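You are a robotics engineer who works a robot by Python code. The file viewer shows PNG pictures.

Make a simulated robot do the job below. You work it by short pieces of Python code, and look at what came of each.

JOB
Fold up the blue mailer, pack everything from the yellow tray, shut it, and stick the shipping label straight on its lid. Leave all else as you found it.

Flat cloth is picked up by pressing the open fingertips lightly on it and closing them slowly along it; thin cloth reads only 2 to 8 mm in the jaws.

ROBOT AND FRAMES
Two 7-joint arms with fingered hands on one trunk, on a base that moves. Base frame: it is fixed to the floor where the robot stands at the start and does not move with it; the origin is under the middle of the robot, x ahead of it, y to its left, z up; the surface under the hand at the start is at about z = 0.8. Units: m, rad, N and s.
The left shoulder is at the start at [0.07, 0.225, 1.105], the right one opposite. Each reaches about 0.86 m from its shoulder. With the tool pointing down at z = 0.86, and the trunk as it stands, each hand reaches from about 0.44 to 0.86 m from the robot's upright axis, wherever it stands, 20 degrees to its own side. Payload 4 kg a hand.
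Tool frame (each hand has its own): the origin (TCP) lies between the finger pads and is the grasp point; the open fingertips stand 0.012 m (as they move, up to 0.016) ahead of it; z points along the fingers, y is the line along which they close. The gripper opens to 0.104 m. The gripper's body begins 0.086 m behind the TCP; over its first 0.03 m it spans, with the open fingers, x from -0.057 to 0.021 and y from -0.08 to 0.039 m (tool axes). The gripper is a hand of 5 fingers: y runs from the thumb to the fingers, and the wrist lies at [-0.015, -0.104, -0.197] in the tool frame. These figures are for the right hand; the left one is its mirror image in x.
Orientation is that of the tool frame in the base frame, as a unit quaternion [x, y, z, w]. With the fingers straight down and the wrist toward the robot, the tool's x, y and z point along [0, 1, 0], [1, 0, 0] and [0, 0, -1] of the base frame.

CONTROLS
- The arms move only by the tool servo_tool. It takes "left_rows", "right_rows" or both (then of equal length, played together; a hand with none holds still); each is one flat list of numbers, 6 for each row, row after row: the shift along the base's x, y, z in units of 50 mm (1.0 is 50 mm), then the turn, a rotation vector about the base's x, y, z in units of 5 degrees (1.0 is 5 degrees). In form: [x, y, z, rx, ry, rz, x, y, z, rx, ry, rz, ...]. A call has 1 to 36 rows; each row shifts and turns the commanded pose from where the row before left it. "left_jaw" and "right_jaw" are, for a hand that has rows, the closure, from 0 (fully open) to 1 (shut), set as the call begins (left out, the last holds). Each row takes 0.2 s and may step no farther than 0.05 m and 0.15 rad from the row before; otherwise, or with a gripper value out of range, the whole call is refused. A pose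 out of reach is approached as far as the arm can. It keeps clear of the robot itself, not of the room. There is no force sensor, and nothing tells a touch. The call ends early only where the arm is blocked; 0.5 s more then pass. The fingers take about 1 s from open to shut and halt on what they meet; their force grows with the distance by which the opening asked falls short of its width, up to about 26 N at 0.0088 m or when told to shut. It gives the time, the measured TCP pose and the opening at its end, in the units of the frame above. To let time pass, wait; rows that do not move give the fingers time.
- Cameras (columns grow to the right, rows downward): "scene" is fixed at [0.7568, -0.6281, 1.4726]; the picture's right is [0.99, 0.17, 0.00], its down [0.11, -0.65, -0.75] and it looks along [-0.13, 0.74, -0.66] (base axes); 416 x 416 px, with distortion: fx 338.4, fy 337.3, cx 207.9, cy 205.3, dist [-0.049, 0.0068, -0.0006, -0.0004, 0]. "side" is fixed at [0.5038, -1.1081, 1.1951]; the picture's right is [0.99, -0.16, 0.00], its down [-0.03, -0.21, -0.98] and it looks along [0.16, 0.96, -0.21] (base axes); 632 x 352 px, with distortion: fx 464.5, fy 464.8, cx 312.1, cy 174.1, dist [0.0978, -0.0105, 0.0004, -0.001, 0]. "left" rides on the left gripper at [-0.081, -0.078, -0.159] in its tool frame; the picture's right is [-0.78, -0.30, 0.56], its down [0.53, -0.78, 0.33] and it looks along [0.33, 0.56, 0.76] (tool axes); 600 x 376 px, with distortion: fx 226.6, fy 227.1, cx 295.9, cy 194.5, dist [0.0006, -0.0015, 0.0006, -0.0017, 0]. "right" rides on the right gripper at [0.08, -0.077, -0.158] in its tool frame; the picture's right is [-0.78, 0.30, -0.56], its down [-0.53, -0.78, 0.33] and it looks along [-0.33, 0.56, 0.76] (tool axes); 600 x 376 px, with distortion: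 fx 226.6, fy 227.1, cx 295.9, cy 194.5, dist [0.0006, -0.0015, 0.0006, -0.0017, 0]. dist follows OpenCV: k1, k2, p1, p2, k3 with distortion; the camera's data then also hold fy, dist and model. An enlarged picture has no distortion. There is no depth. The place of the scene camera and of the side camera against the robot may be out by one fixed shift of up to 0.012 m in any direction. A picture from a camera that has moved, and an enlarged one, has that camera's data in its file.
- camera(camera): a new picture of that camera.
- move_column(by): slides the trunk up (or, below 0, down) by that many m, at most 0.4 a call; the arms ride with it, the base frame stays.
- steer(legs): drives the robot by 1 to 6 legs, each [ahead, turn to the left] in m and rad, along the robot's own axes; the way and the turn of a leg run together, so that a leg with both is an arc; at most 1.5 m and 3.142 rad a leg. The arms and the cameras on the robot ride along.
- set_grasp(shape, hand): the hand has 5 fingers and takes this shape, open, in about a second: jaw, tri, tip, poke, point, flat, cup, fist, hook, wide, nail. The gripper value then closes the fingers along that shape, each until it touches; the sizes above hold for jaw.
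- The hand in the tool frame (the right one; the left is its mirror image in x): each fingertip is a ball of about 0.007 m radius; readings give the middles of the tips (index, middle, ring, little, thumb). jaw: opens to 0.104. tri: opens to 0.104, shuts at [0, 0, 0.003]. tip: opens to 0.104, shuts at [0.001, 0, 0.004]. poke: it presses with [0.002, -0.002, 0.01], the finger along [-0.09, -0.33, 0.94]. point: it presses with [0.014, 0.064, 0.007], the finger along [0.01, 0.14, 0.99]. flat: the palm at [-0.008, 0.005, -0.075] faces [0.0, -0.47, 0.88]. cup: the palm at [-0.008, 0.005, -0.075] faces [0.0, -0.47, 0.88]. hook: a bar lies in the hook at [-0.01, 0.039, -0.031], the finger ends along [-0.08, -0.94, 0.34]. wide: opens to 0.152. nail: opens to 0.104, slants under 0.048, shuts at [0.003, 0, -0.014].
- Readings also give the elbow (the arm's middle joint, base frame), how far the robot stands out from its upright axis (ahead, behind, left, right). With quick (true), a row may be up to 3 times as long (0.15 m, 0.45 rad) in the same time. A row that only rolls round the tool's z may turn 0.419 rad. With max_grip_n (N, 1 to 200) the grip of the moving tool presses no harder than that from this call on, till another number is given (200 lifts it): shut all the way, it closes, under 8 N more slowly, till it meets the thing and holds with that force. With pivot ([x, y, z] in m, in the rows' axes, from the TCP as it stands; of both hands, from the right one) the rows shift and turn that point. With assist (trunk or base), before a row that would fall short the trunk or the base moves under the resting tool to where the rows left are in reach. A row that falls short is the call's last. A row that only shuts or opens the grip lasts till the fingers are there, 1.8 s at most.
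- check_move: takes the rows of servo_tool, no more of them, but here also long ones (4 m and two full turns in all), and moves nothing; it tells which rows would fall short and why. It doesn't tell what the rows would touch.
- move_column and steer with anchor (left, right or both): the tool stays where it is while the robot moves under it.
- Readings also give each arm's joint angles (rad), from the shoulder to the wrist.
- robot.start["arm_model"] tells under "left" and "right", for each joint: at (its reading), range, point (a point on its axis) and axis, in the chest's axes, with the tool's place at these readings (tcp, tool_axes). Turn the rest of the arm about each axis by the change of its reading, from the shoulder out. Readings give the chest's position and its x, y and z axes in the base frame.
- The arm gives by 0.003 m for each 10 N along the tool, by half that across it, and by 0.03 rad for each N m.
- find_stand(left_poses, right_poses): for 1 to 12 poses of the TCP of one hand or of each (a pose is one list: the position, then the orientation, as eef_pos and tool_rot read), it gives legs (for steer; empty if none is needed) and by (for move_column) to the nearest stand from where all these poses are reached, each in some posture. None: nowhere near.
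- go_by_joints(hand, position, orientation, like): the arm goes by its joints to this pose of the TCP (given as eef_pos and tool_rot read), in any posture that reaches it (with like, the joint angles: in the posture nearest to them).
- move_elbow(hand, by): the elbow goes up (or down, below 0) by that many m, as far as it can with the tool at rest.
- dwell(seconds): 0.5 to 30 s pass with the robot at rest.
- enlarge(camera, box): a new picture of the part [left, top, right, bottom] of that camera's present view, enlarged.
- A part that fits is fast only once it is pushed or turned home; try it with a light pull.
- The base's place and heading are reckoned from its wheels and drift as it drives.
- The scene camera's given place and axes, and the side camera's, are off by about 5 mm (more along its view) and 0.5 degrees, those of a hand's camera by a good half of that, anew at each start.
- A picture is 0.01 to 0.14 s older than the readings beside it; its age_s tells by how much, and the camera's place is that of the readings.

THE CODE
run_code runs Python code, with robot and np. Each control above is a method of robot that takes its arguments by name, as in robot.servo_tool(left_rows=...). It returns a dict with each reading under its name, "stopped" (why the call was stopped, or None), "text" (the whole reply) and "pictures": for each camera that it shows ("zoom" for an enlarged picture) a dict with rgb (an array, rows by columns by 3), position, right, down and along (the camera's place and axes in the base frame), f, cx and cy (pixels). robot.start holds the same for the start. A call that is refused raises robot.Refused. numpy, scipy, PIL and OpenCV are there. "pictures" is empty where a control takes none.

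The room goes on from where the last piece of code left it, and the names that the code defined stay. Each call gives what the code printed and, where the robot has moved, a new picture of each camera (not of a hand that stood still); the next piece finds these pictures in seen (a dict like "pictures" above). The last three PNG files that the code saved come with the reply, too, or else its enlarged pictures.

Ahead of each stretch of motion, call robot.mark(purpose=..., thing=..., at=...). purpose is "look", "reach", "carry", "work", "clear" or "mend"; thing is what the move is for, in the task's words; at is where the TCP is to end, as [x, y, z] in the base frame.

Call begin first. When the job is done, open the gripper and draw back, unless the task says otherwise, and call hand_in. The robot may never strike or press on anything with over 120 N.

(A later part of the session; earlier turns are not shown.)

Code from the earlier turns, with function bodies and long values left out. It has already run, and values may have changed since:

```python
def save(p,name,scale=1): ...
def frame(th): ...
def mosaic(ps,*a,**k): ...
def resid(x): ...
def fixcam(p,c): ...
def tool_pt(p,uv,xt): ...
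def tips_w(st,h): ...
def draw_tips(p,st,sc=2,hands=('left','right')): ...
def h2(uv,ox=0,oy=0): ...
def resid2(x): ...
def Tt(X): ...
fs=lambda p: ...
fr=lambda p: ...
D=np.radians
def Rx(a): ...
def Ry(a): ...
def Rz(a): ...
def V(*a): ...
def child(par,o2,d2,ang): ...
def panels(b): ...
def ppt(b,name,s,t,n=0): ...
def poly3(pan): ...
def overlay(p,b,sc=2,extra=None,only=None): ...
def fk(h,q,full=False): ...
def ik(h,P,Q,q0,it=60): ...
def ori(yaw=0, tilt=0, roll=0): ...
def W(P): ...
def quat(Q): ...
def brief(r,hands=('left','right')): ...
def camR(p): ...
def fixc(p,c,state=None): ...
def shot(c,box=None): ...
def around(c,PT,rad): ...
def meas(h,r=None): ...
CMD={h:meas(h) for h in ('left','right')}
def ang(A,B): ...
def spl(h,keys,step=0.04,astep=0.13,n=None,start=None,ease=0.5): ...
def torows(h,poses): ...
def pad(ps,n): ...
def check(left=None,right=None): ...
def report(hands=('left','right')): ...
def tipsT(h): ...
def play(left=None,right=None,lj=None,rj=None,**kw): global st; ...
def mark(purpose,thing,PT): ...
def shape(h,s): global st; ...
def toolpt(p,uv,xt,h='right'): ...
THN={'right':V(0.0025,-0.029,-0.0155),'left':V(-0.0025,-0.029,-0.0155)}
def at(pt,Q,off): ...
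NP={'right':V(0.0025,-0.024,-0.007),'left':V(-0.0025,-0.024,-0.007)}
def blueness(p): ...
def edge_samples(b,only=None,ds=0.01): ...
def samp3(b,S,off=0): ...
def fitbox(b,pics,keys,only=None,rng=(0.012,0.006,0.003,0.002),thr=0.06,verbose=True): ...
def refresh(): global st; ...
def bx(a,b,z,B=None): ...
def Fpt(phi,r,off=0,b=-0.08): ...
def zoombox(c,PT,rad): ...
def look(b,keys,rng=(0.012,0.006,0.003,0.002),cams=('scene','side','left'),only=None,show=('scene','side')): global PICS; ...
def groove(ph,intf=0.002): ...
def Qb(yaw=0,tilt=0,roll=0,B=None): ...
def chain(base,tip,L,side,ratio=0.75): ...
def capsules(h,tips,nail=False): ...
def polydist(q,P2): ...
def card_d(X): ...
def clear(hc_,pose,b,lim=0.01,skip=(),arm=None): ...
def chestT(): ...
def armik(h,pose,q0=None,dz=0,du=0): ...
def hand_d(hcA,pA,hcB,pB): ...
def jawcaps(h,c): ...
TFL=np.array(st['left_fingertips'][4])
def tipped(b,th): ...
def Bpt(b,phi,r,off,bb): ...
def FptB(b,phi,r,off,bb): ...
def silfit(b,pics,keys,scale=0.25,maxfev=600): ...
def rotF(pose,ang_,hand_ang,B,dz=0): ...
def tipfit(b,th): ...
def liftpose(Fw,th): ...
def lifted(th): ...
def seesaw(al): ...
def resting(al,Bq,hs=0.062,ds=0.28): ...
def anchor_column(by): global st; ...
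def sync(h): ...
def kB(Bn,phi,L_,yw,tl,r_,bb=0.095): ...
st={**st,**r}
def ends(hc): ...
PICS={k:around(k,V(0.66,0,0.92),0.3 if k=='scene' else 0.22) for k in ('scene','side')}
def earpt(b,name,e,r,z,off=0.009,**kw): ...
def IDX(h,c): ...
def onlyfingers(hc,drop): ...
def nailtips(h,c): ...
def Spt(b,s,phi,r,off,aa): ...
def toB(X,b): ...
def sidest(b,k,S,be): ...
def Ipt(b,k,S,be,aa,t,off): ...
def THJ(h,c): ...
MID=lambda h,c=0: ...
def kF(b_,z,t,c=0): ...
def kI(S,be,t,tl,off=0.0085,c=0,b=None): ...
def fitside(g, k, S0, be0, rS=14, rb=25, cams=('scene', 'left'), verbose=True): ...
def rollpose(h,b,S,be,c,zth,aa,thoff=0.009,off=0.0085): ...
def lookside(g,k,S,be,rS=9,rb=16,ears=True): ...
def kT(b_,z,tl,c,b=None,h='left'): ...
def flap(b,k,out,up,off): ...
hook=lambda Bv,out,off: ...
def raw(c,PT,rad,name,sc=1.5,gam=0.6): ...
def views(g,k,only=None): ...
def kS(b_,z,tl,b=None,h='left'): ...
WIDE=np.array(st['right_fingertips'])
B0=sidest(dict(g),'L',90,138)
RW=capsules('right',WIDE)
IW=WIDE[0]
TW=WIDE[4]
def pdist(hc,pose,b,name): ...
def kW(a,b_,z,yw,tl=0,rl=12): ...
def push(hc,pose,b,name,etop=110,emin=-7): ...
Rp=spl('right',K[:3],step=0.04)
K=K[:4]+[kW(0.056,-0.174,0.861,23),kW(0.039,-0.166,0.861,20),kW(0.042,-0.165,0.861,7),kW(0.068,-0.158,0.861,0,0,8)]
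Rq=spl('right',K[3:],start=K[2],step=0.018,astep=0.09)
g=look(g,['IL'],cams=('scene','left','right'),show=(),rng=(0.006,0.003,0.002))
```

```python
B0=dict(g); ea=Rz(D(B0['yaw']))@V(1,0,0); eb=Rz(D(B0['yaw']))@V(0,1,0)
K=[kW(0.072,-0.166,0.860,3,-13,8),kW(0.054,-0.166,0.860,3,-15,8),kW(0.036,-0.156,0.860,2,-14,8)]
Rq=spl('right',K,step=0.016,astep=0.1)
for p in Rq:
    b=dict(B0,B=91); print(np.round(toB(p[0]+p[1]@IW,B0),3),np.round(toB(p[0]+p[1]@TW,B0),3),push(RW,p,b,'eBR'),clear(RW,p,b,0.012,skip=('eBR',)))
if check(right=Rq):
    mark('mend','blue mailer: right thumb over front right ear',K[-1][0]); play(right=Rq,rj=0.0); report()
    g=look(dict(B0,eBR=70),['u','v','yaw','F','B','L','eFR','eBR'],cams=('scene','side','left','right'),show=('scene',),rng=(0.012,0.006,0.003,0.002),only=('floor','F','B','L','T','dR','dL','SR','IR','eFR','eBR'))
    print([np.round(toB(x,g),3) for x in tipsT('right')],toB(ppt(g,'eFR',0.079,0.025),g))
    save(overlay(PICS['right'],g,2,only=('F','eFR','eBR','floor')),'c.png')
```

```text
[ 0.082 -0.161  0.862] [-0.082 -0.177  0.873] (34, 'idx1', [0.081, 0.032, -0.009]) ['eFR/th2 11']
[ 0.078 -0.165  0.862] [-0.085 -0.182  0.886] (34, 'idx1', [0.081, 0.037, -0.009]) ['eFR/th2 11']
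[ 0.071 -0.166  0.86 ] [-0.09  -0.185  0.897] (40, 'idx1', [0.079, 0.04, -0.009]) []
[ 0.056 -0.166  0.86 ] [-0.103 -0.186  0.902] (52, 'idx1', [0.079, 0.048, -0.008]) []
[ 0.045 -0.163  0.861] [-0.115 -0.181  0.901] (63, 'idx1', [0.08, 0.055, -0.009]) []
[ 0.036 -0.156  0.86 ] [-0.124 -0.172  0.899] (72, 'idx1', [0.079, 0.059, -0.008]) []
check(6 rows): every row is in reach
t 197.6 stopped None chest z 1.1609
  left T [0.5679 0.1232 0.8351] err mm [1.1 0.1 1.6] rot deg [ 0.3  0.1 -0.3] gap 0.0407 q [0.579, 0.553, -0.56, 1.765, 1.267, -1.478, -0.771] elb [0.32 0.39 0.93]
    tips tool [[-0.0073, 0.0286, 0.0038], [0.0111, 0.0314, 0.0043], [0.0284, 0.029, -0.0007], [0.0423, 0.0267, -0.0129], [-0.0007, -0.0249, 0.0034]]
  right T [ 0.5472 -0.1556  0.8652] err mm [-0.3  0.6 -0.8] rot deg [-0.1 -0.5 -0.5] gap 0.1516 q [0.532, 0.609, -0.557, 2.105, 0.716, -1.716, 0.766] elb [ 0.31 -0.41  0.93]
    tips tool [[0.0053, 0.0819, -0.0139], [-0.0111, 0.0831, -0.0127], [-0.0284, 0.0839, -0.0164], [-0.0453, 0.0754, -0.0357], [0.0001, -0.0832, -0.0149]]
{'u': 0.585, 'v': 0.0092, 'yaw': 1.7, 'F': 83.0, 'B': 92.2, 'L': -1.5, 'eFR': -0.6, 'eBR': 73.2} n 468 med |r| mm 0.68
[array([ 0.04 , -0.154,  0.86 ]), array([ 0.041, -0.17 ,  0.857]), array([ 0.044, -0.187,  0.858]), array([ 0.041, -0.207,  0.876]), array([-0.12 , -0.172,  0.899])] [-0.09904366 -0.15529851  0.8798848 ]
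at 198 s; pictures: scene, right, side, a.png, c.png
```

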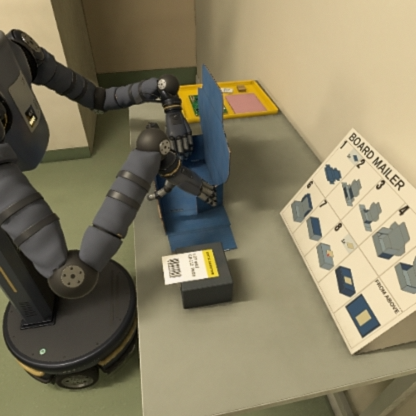

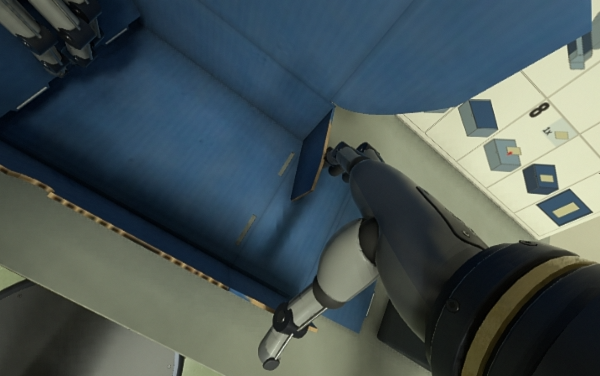

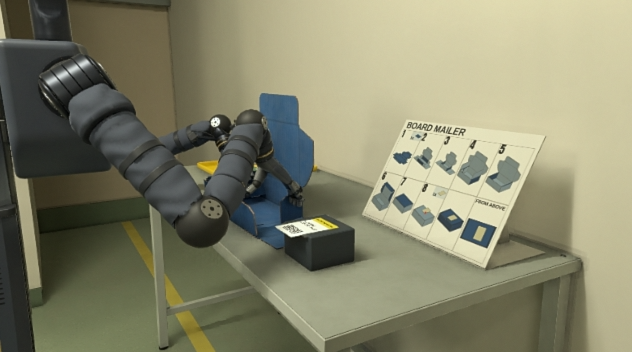

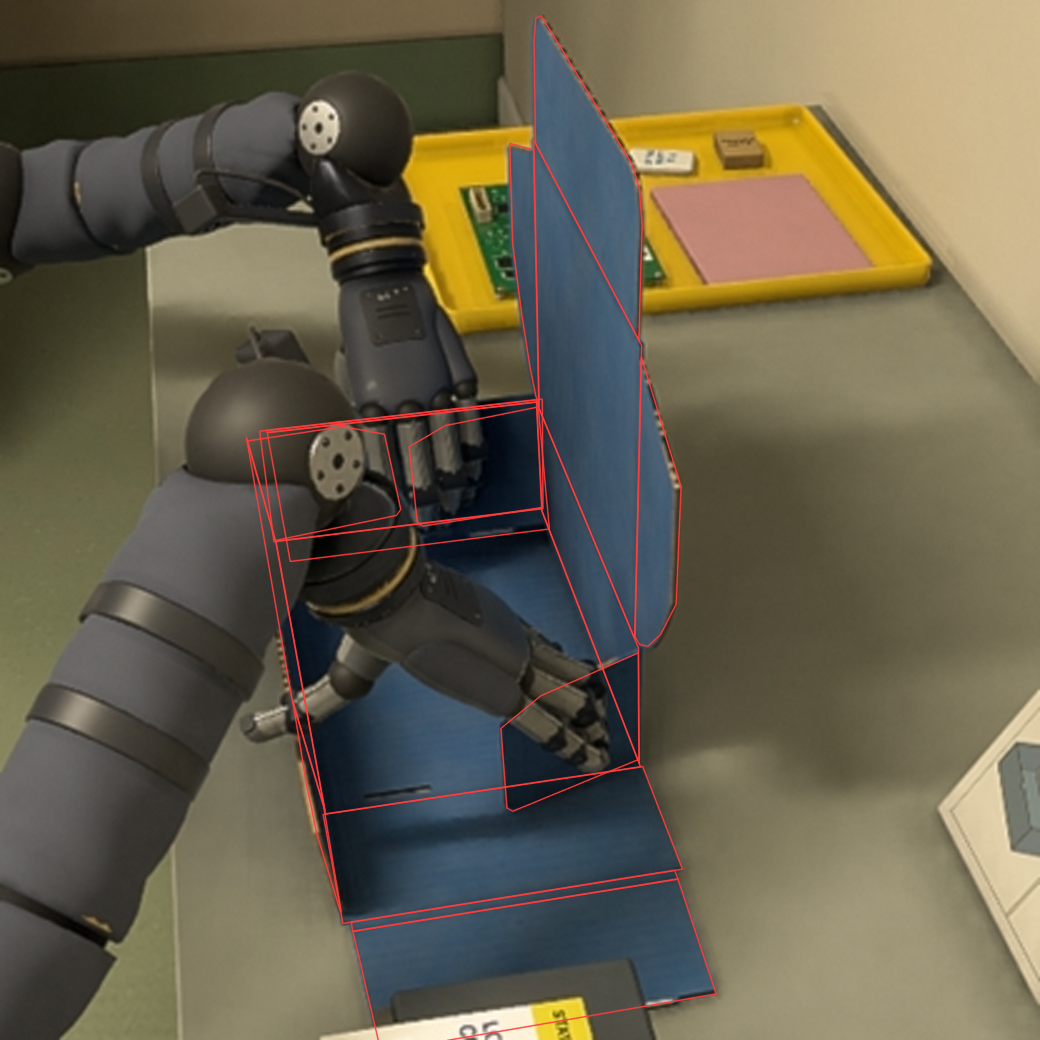

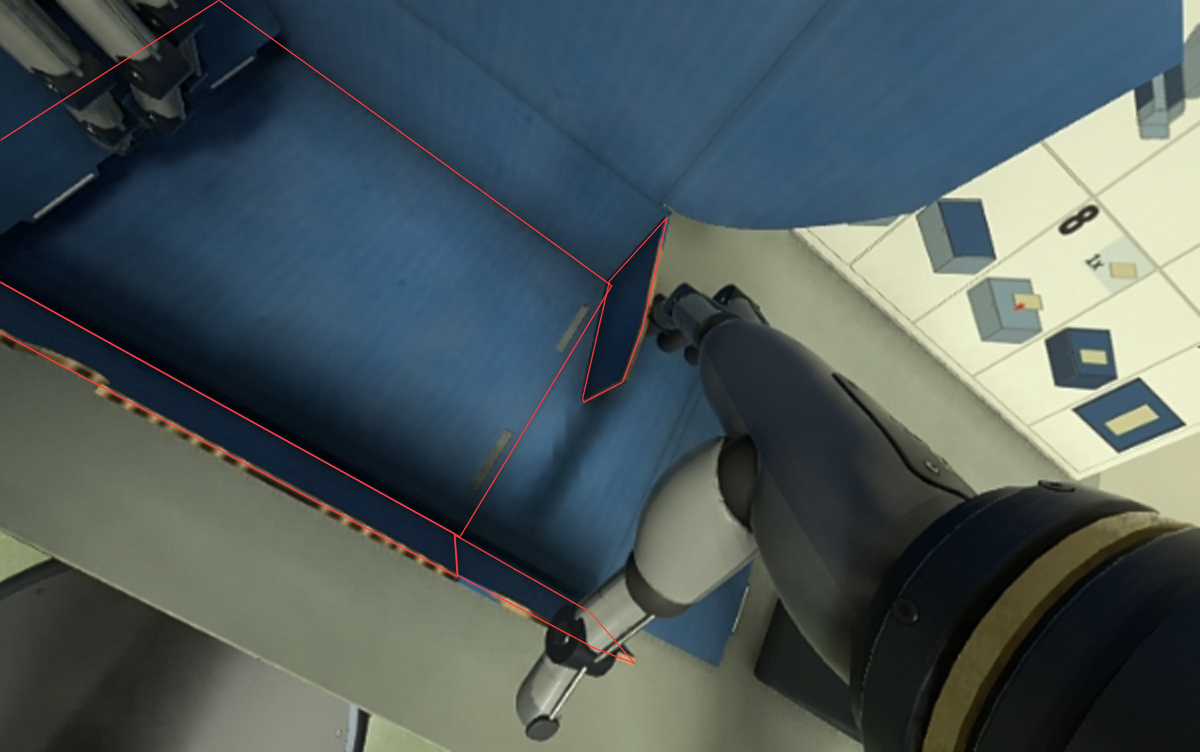

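```python
B0=dict(g); ea=Rz(D(B0['yaw']))@V(1,0,0); eb=Rz(D(B0['yaw']))@V(0,1,0)
p1=kW(0.041,-0.154,0.860,-6,0,6); p2=(p1[0]+0.008*ea,p1[1])
print(toB(p1[0]+p1[1]@TW,B0),push(RW,p1,dict(B0,B=91),'eBR'),[(F,round(min(pdist(RW,p1,dict(B0,F=F,eFR=0),n)[0] for n in ('F','eFR'))*1000)) for F in (83,86,90)])
mark('work','blue mailer: hold front and back walls upright',p2[0])
play(right=spl('right',[p1],n=4)); play(right=spl('right',[p2],n=2),rj=0.12,max_grip_n=8); report()
g=look(dict(B0,F=88,eFR=8),['u','v','yaw','F','B','L','eFR','eBR'],cams=('scene','side','left','right'),show=('scene',),rng=(0.012,0.006,0.003,0.002),only=('floor','F','B','L','T','dR','dL','SR','IR','eFR','eBR'))
print([np.round(toB(x,g),3) for x in tipsT('right')]); print([np.round(toB(x,g),3) for x in tipsT('left')])
save(overlay(PICS['right'],g,2,only=('F','eFR','eBR','floor')),'c.png'); save(overlay(PICS['left'],g,2,only=('F',)),'b.png')
```

```text
[-0.12433503 -0.14184361  0.85965536] (76, 'idx1', [0.078, 0.057, -0.009]) [(83, 3), (86, 6), (90, 10)]
t 199.8 stopped None chest z 1.1618
  left T [0.5678 0.1238 0.835 ] err mm [1.  0.6 1.5] rot deg [ 0.4 -0.  -0.2] gap 0.0408 q [0.579, 0.553, -0.56, 1.765, 1.265, -1.477, -0.771] elb [0.32 0.39 0.93]
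    tips tool [[-0.0057, 0.0283, 0.0041], [0.0107, 0.0292, 0.0024], [0.0268, 0.0289, -0.0002], [0.0423, 0.0267, -0.0129], [-0.0007, -0.0249, 0.0034]]
  right T [ 0.5565 -0.1407  0.8501] err mm [0.3 0.6 4.1] rot deg [ 0.3 -0.3 -0.1] gap 0.145 q [0.414, 0.579, -0.654, 2.217, 0.305, -1.621, 0.963] elb [ 0.28 -0.4   0.91]
    tips tool [[0.005, 0.0776, -0.0092], [-0.0114, 0.0764, -0.0097], [-0.0272, 0.0727, -0.0089], [-0.0437, 0.0699, -0.0287], [-0.0025, -0.0824, -0.0142]]
{'u': 0.5858, 'v': 0.0087, 'yaw': 2.6, 'F': 83.2, 'B': 91.5, 'L': -0.8, 'eFR': -0.5, 'eBR': 76.0} n 499 med |r| mm 0.58
[array([ 0.041, -0.153,  0.86 ]), array([ 0.038, -0.169,  0.859]), array([ 0.033, -0.184,  0.856]), array([ 0.028, -0.203,  0.874]), array([-0.118, -0.142,  0.864])]
[array([-0.017,  0.087,  0.831]), array([-0.   ,  0.087,  0.833]), array([0.016, 0.089, 0.836]), array([0.031, 0.092, 0.848]), array([-0.015,  0.141,  0.831])]
at 200 s; pictures: scene, right, side, a.png, c.png, b.png
```

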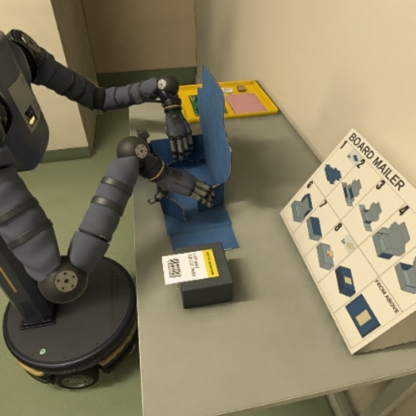

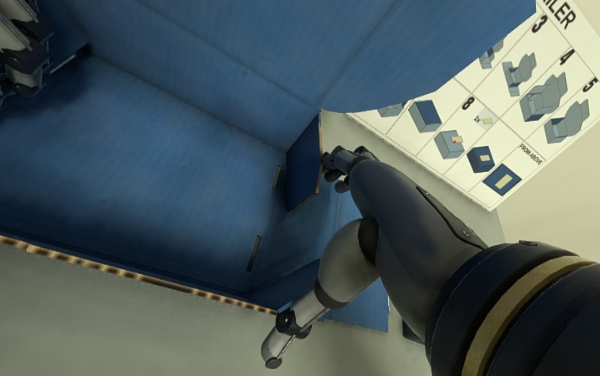

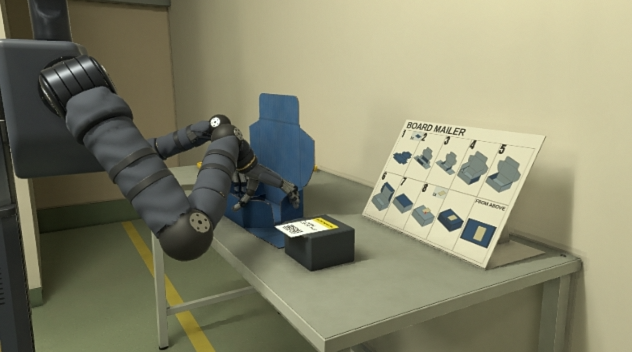

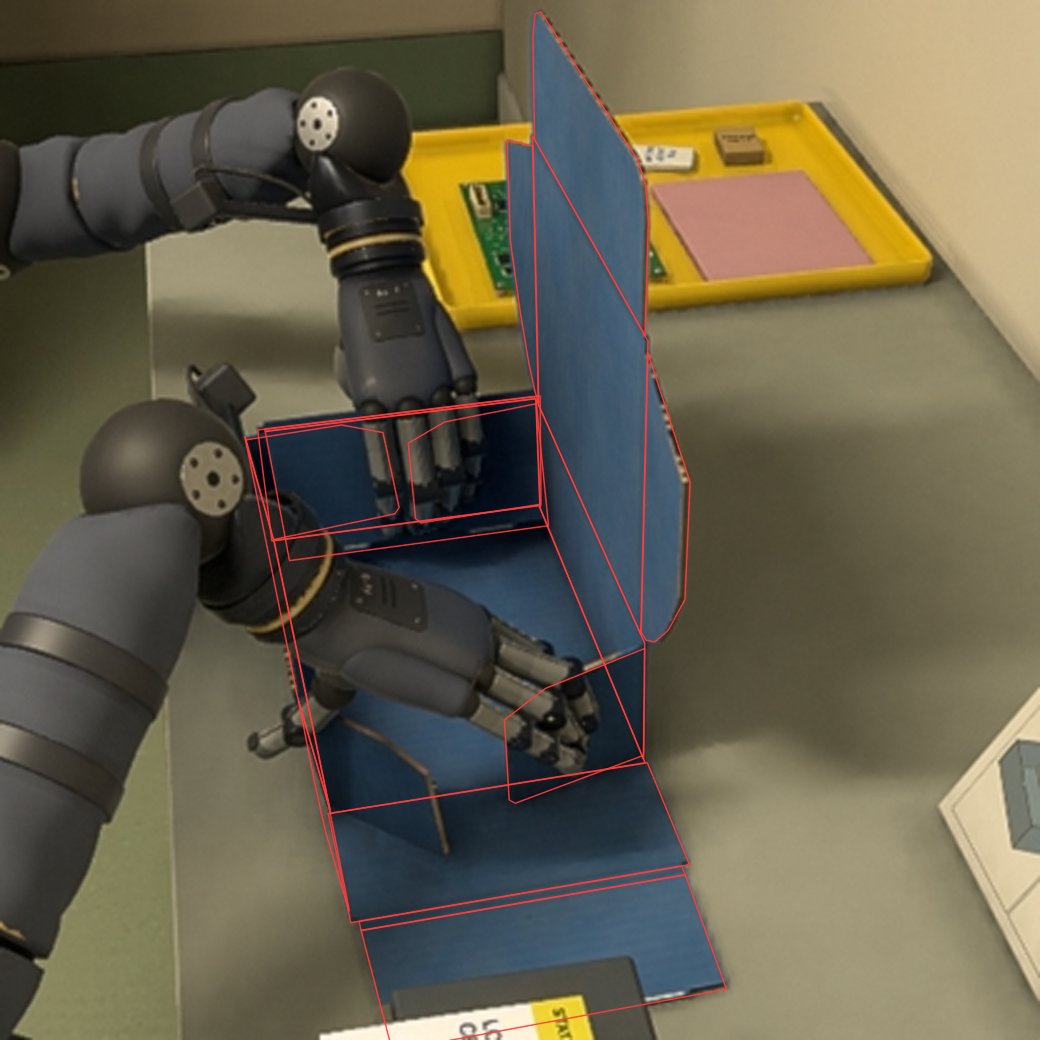

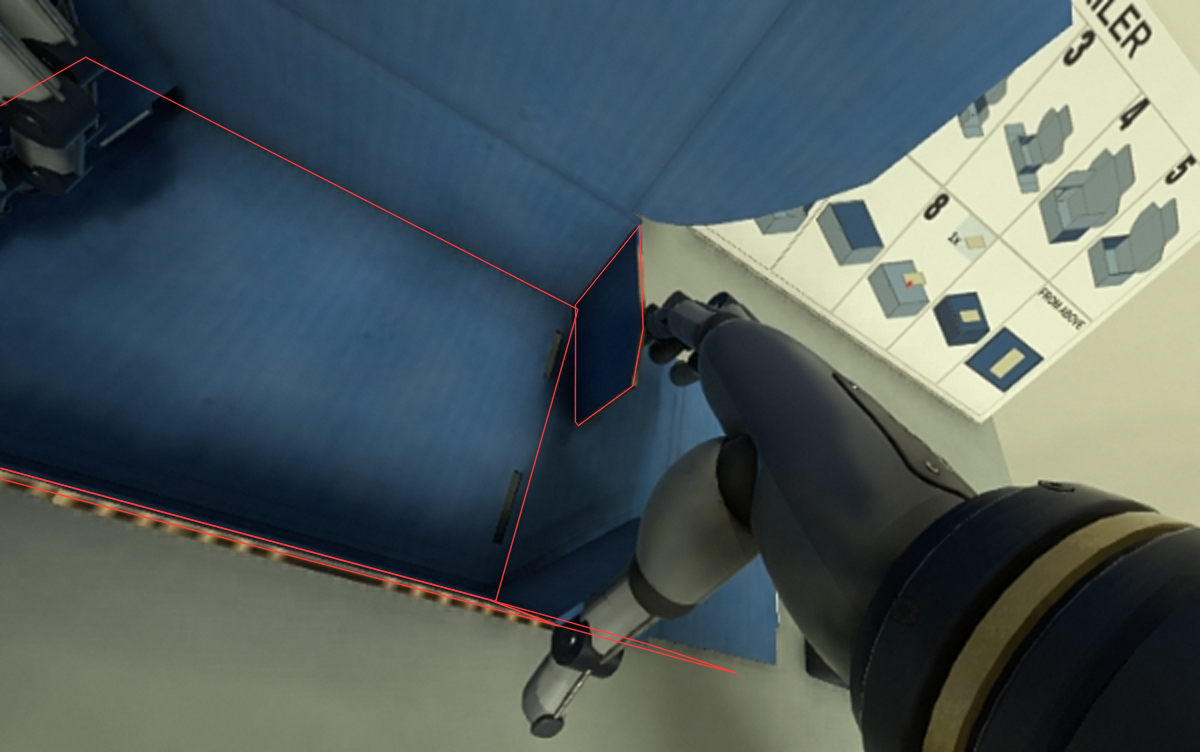

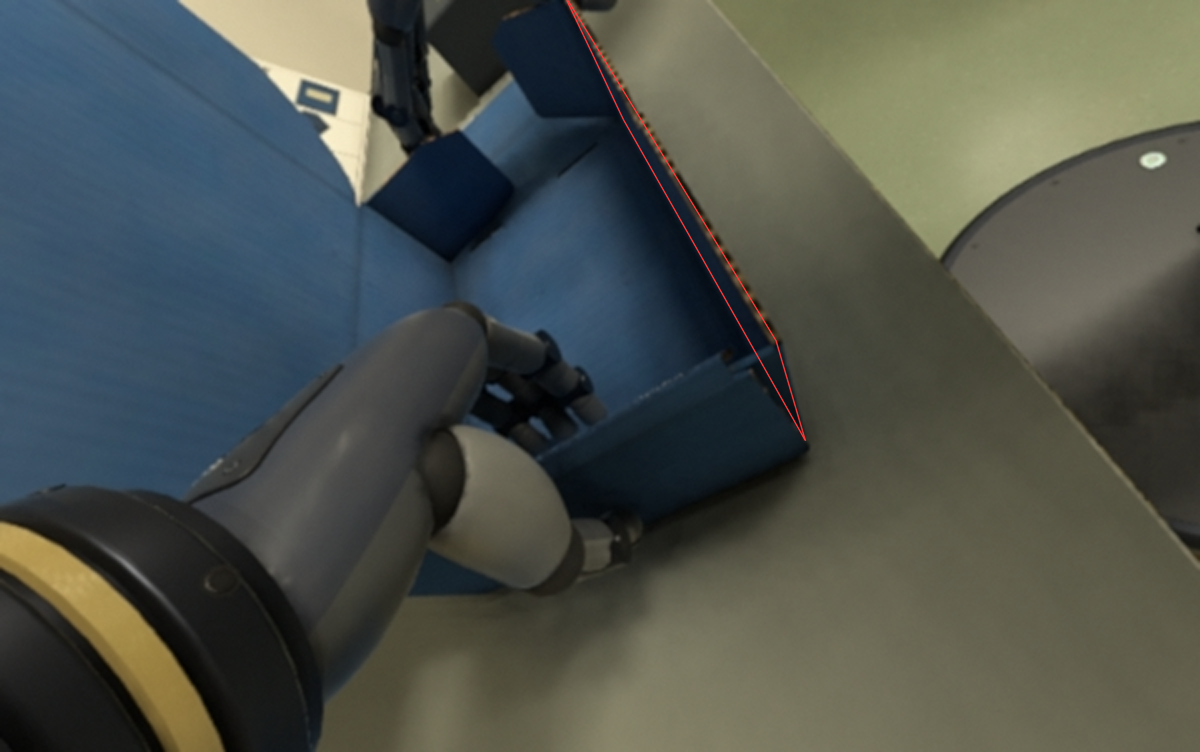

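```python
B0=dict(g); B0.update(eFR=55); PL,QL=CMD['left']
mark('work','blue mailer: let front wall come upright',PL)
play(left=[(PL-0.005*eb+V(0,0,0.004),QL)]*2,lj=0.48); report()
g=look(dict(B0,F=87),['u','v','yaw','F','B','L','eFR','eBR'],cams=('scene','side','left','right'),show=('scene',),rng=(0.008,0.004,0.002),only=('floor','F','B','L','T','dR','dL','SR','IR','eFR','eBR'))
print([np.round(toB(x,g),3) for x in tipsT('right')]); print([np.round(toB(x,g),3) for x in tipsT('left')])
save(overlay(PICS['right'],g,2,only=('F','eFR','eBR','floor')),'c.png'); save(overlay(PICS['left'],g,2,only=('F',)),'b.png')
```

```text
t 201.4 stopped None chest z 1.1616
  left T [0.5665 0.1194 0.8363] err mm [-0.3  1.3 -1.2] rot deg [ 0.2 -0.1 -0. ] gap 0.0534 q [0.581, 0.548, -0.564, 1.777, 1.262, -1.477, -0.754] elb [0.32 0.39 0.93]
    tips tool [[-0.0062, 0.0339, 0.0041], [0.0111, 0.036, 0.0037], [0.0276, 0.0341, -0.0003], [0.0421, 0.0341, -0.012], [-0.0004, -0.0325, 0.003]]
  right T [ 0.5564 -0.1415  0.8461] err mm [ 0.2 -0.3  0.1] rot deg [ 0.  -0.5 -0.5] gap 0.1399 q [0.41, 0.578, -0.661, 2.215, 0.293, -1.618, 0.967] elb [ 0.28 -0.39  0.91]
    tips tool [[0.0048, 0.0717, -0.0052], [-0.0107, 0.0739, -0.0056], [-0.0261, 0.0692, -0.0062], [-0.0442, 0.0654, -0.0263], [-0.0007, -0.0755, -0.0089]]
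{'u': 0.5858, 'v': 0.0098, 'yaw': 2.8, 'F': 90.4, 'B': 92.0, 'L': -1.4, 'eFR': 54.9, 'eBR': 76.4} n 528 med |r| mm 0.69
[array([ 0.035, -0.155,  0.852]), array([ 0.035, -0.171,  0.851]), array([ 0.028, -0.185,  0.85 ]), array([ 0.022, -0.205,  0.868]), array([-0.112, -0.141,  0.854])]
[array([-0.018,  0.076,  0.833]), array([-0.001,  0.075,  0.833]), array([0.016, 0.078, 0.837]), array([0.03 , 0.079, 0.849]), array([-0.016,  0.143,  0.833])]
at 202 s; pictures: scene, right, left, side, a.png, c.png, b.png
```

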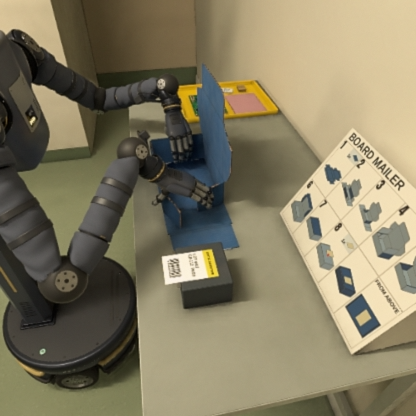

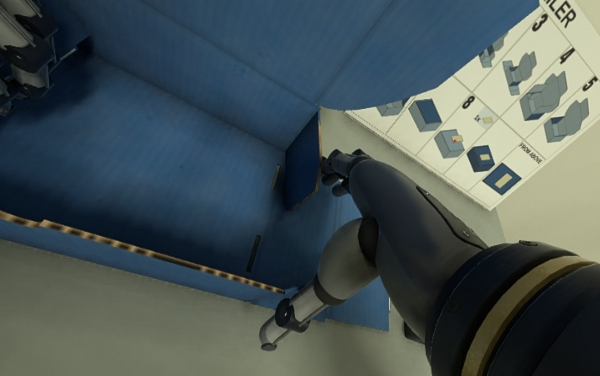

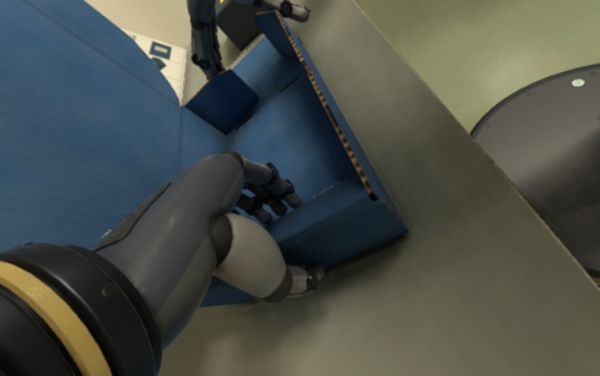

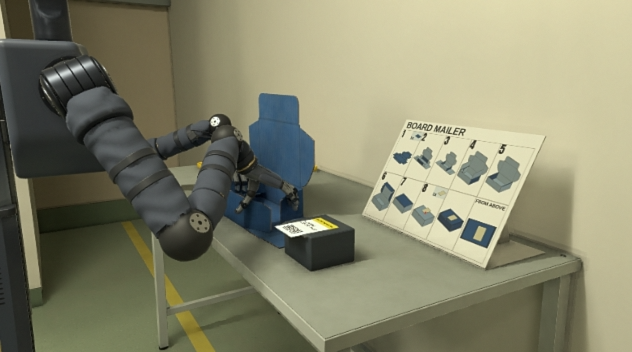

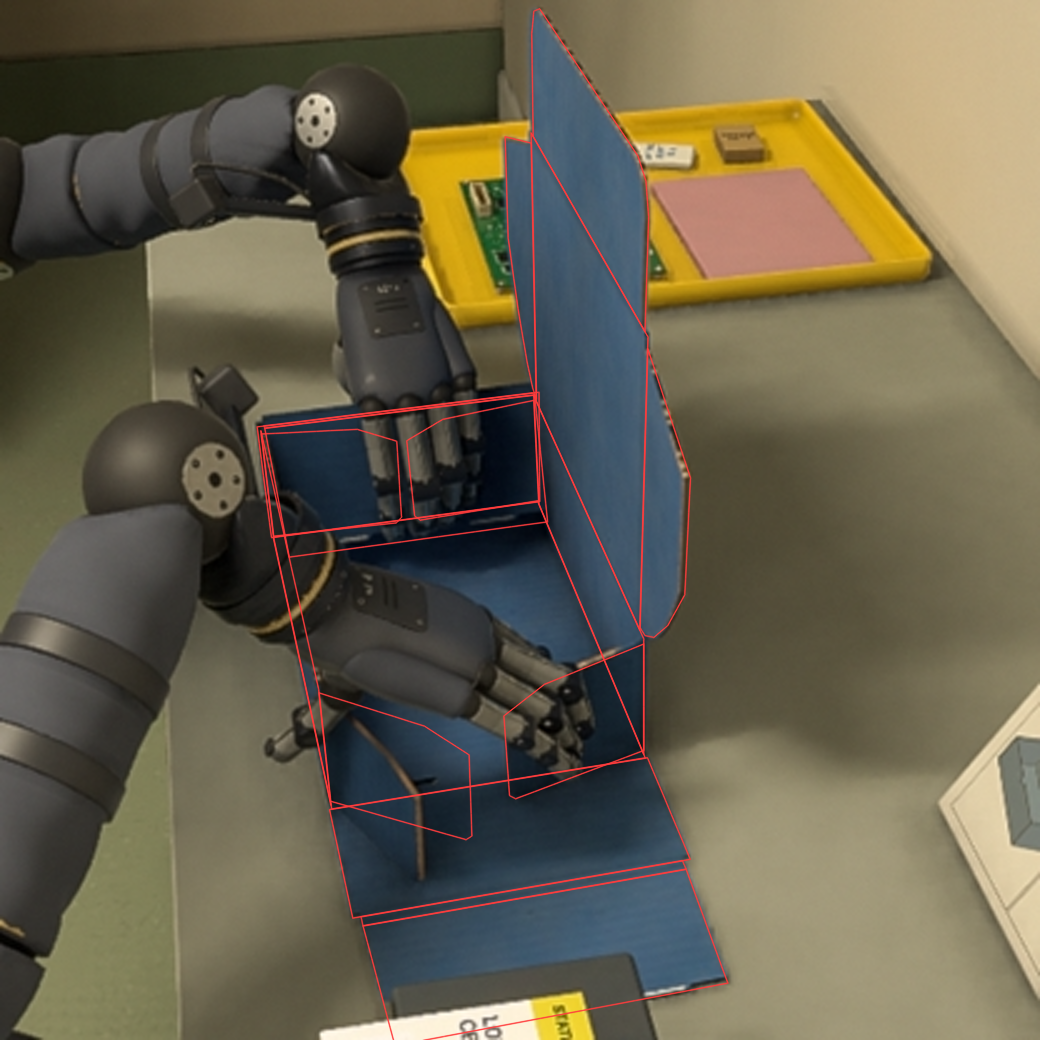

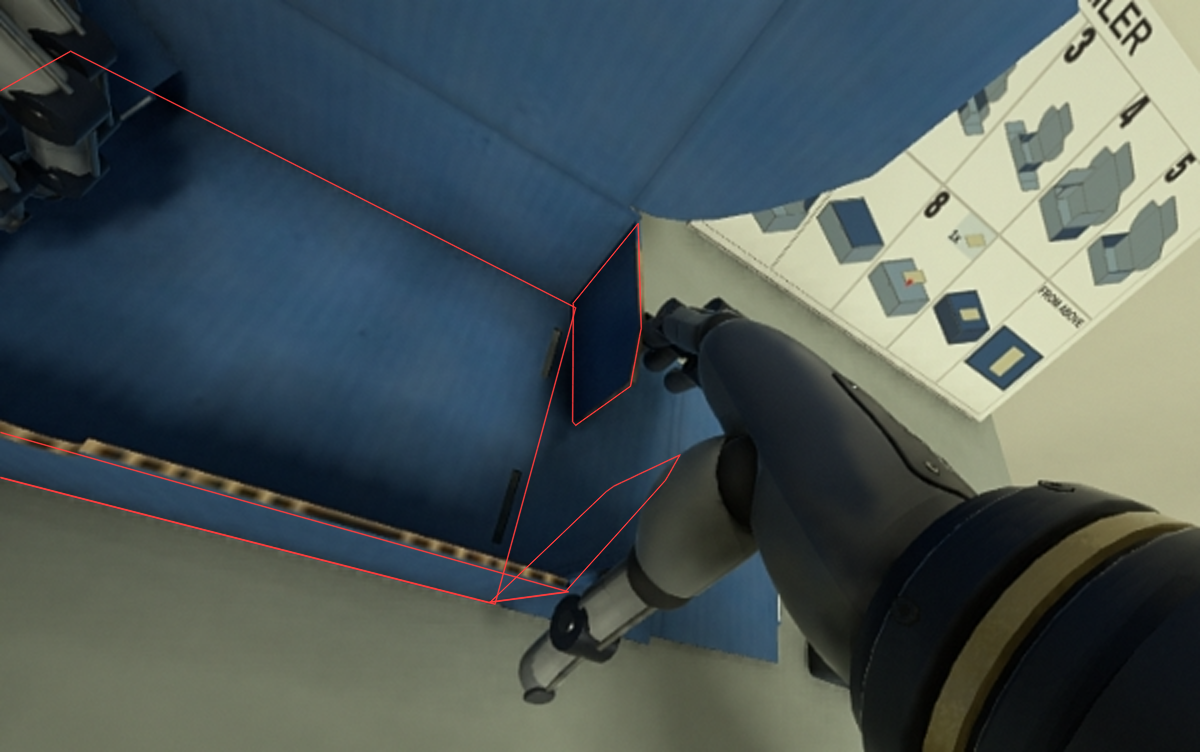

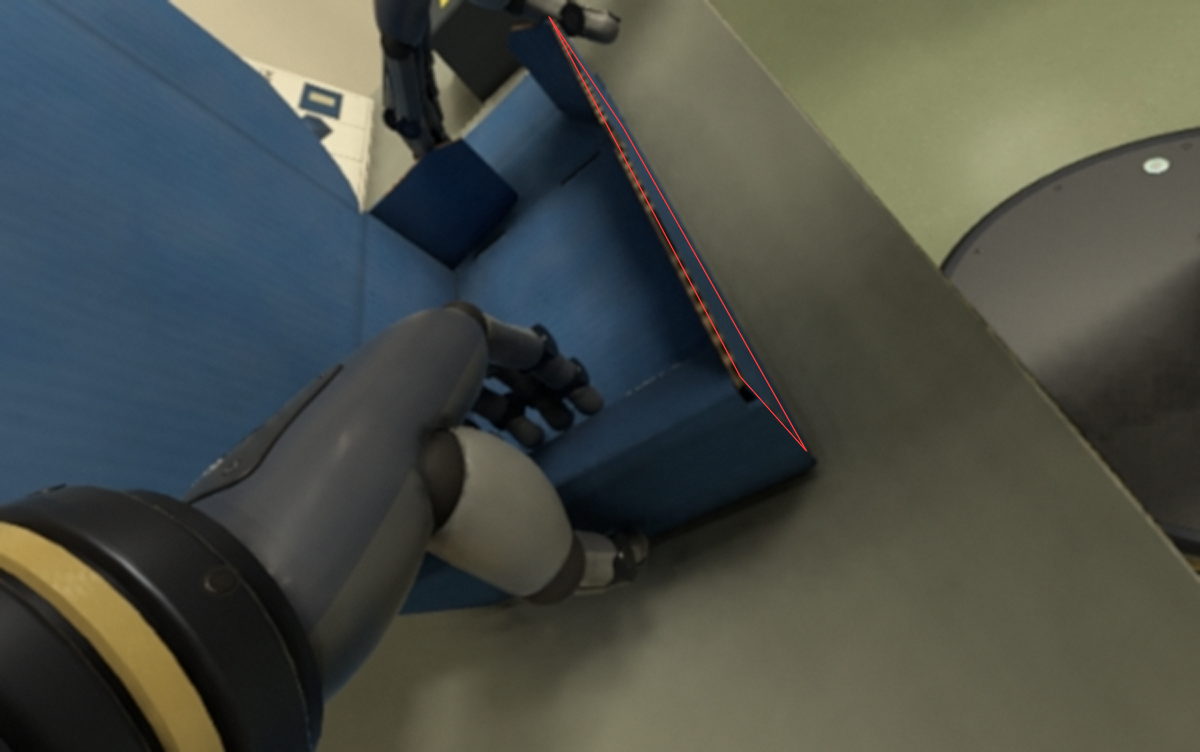

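```python
print(NP,THN,TFL,WIDE,IW,TW)
views(g,'L')
```

```text
{'right': array([ 0.0025, -0.024 , -0.007 ]), 'left': array([-0.0025, -0.024 , -0.007 ])} {'right': array([ 0.0025, -0.029 , -0.0155]), 'left': array([-0.0025, -0.029 , -0.0155])} [-0.0408  0.0571 -0.0473] [[ 0.0055  0.0824 -0.0135]
 [-0.0112  0.08   -0.0102]
 [-0.0282  0.0796 -0.0133]
 [-0.0451  0.0749 -0.0352]
 [ 0.0003 -0.0833 -0.0137]] [ 0.0055  0.0824 -0.0135] [ 0.0003 -0.0833 -0.0137]
at 202 s; pictures: a.png, b.png, c.png
```

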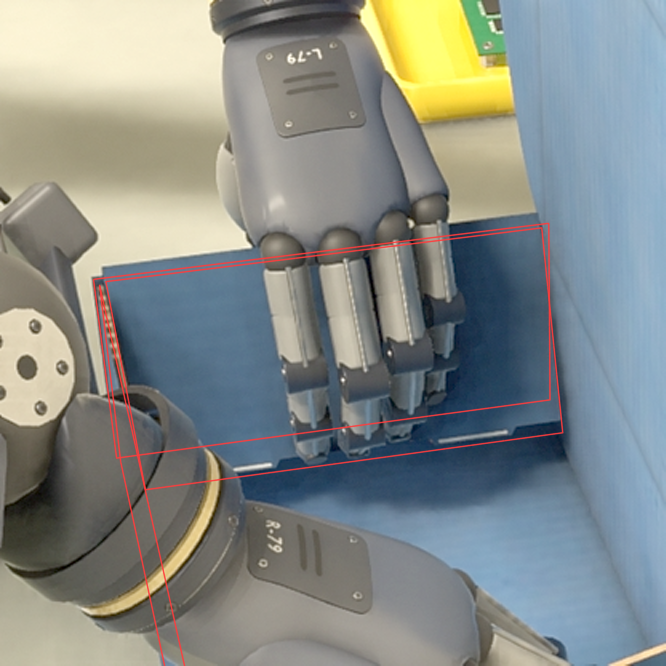

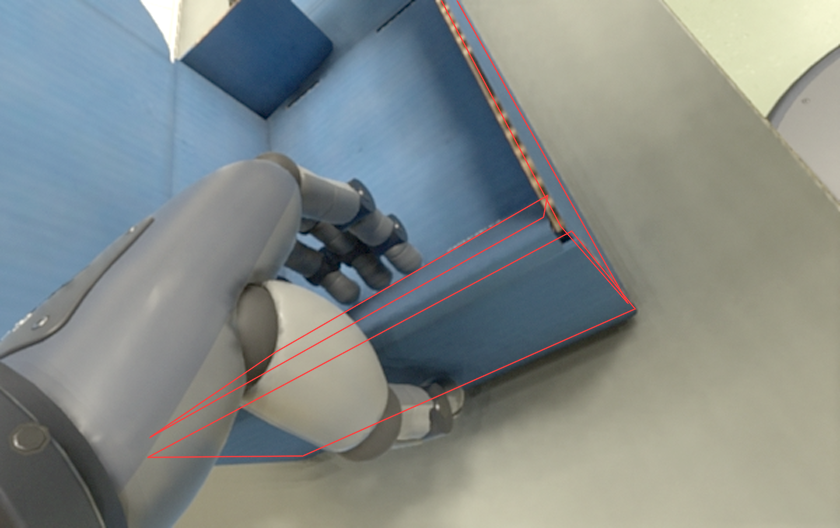

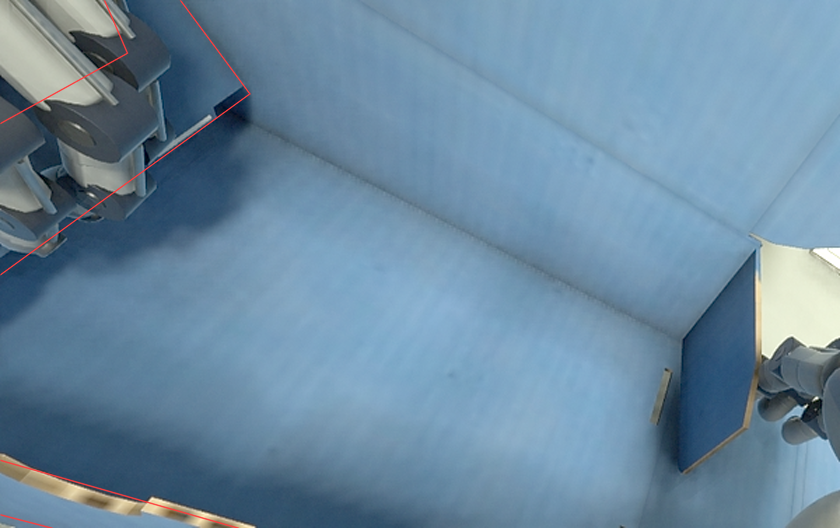

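```python
B0=dict(g)
print(toB(CMD['left'][0],B0))
k=kS(0.121,0.835,1)
mark('work','left inner wall of the mailer',kS(0.1305,0.83,0)[0])
play(left=spl('left',[k],n=3),lj=0.7,max_grip_n=14)
report(); print(np.round([toB(x,B0) for x in tipsT('left')],4))
print([l for l in st['text'].split('\n') if 'click' in l.lower() or 'hear' in l.lower()])
views(sidest(g,'L',90,160),'L')
```

```text
[-0.01357514  0.1090821   0.8375    ]
t 203.8 stopped None chest z 1.1617
  left T [0.5648 0.1296 0.8355] err mm [-0.1 -0.3  0.5] rot deg [ 0.2 -0.1 -0.1] gap 0.0283 q [0.585, 0.567, -0.557, 1.754, 1.311, -1.499, -0.834] elb [0.32 0.4  0.94]
    tips tool [[-0.0057, 0.0214, 0.0038], [0.0107, 0.023, 0.003], [0.0261, 0.0268, -0.0004], [0.0433, 0.0195, -0.0127], [0.0002, -0.0191, 0.0032]]
  right T [ 0.5566 -0.1418  0.8456] err mm [ 0.4 -0.6 -0.4] rot deg [ 0.  -0.5 -0.5] gap 0.1271 q [0.41, 0.578, -0.663, 2.213, 0.291, -1.618, 0.969] elb [ 0.28 -0.39  0.91]
    tips tool [[0.0051, 0.0683, -0.0039], [-0.011, 0.0685, -0.0021], [-0.0276, 0.0637, -0.0022], [-0.0434, 0.0612, -0.0219], [0.0002, -0.0719, -0.0066]]
[[-0.0208  0.0992  0.832 ]
 [-0.0044  0.0976  0.8328]
 [ 0.011   0.0939  0.8363]
 [ 0.0282  0.1013  0.8485]
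 [-0.0149  0.1397  0.832 ]]
[]
at 204 s; pictures: scene, right, left, side, a.png, b.png, c.png
```

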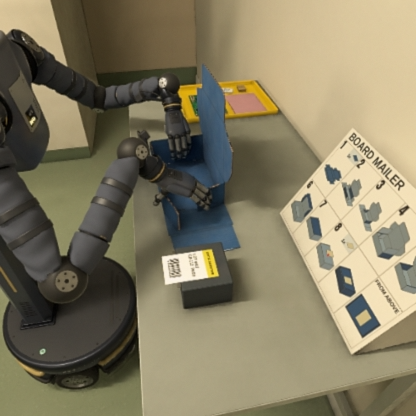

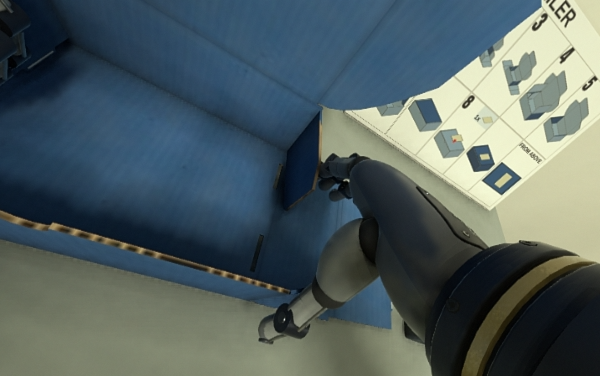

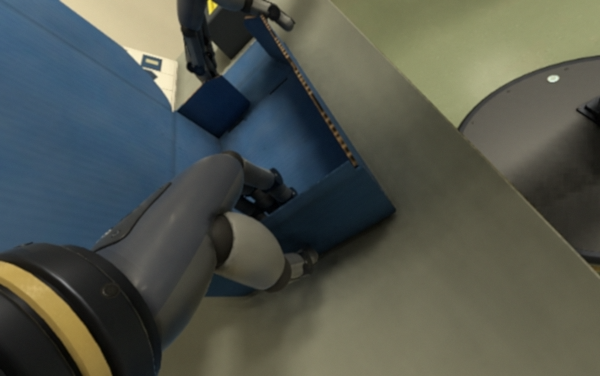

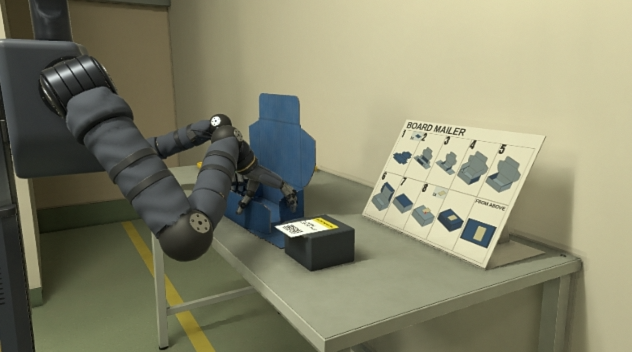

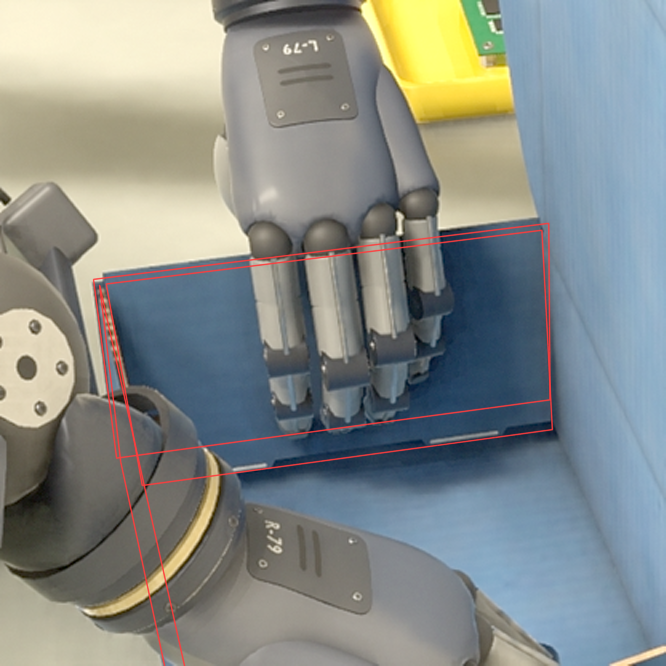

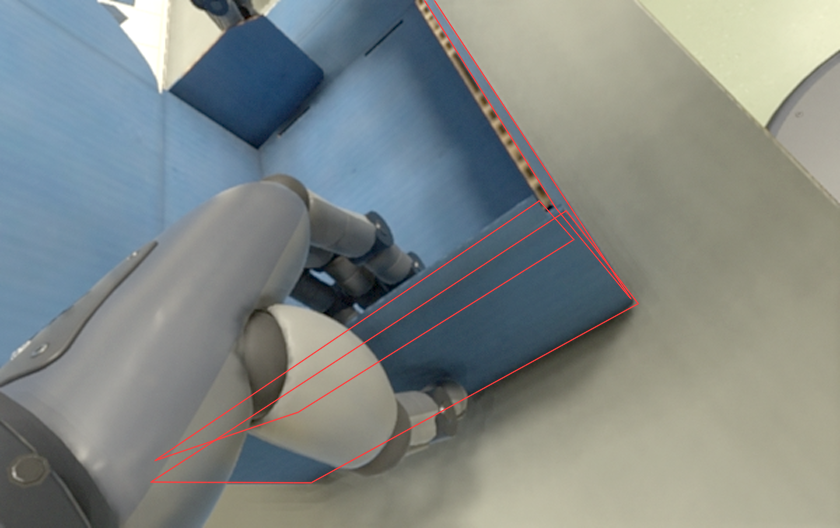

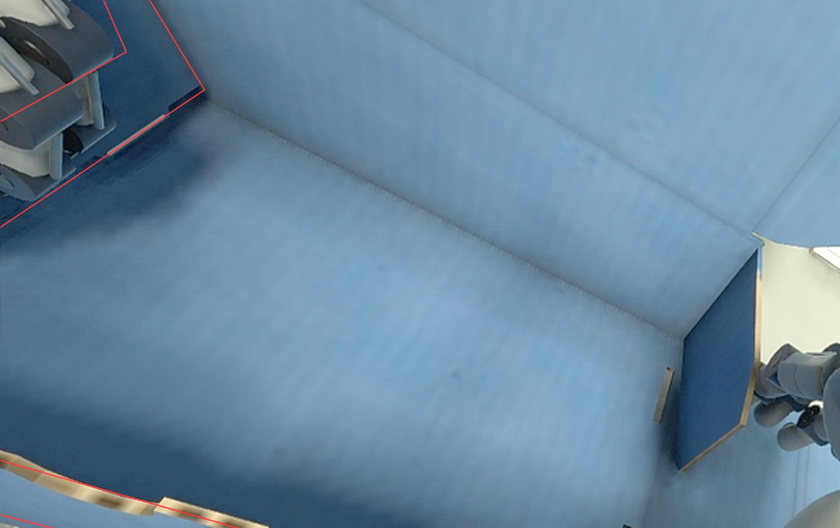

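```python
k=kS(0.1305,0.829,0)
play(left=spl('left',[k],n=3),lj=1.0,max_grip_n=26)
report(('left',)); print(np.round([toB(x,B0) for x in tipsT('left')],4))
print(st['text'])
views(sidest(g,'L',90,180),'L')
```

```text
t 205.0 stopped None chest z 1.1609
  left T [0.564  0.1387 0.8307] err mm [-0.4 -0.7  1.7] rot deg [-0.2 -0.4  0.1] gap 0.0207 q [0.574, 0.585, -0.555, 1.752, 1.309, -1.496, -0.852] elb [0.32 0.4  0.94]
    tips tool [[-0.0069, 0.0156, 0.0023], [0.011, 0.0164, 0.0017], [0.0269, 0.0181, -0.0007], [0.0433, 0.0164, -0.0118], [0.0001, -0.0062, -0.0019]]
[[-0.0223  0.1142  0.8284]
 [-0.0044  0.1134  0.8291]
 [ 0.0115  0.1117  0.8317]
 [ 0.0278  0.1135  0.8429]
 [-0.0154  0.136   0.8326]]
time_s: 205.0
left_eef_pos: [0.4768, 0.3316, 0.8307]
left_tool_rot: [0.978, 0.207, 0.004, 0.001]
left_finger_gap: 0.0207
left_shape: jaw
left_fingertips: [[-0.0069, 0.0156, 0.0023], [0.011, 0.0164, 0.0017], [0.0269, 0.0181, -0.0007], [0.0433, 0.0164, -0.0118], [0.0001, -0.0062, -0.0019]]
left_joint angles: [0.574, 0.585, -0.555, 1.752, 1.309, -1.496, -0.852]
left_elbow: [0.1573, 0.4882, 0.936]
right_eef_pos: [0.5702, 0.0684, 0.8469]
right_tool_rot: [0.599, 0.799, 0.034, -0.04]
right_finger_gap: 0.1271
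right_shape: wide
right_fingertips: [[0.0051, 0.0683, -0.0039], [-0.011, 0.0685, -0.0021], [-0.0276, 0.0637, -0.0022], [-0.0434, 0.0612, -0.0219], [0.0002, -0.0719, -0.0066]]
right_joint angles: [0.41, 0.578, -0.661, 2.213, 0.291, -1.616, 0.967]
right_elbow: [0.4069, -0.2672, 0.9049]
left joints allow a turn about the tool's z of: [2.618, -2.443]
trunk travel left (down, up): [-0.657, 0.283]
robot x, y, heading: [0.0777, 0.0304, 0.371]
stands out: [0.555, 0.27, 0.478, 0.473]
chest position: [0.078, 0.0316, 1.1609]
chest axes: [[0.9326, 0.3609, 0.0001], [-0.3609, 0.9326, 0.0003], [0.0, -0.0003, 1.0]]
at 205 s; pictures: scene, left, side, a.png, b.png, c.png
```

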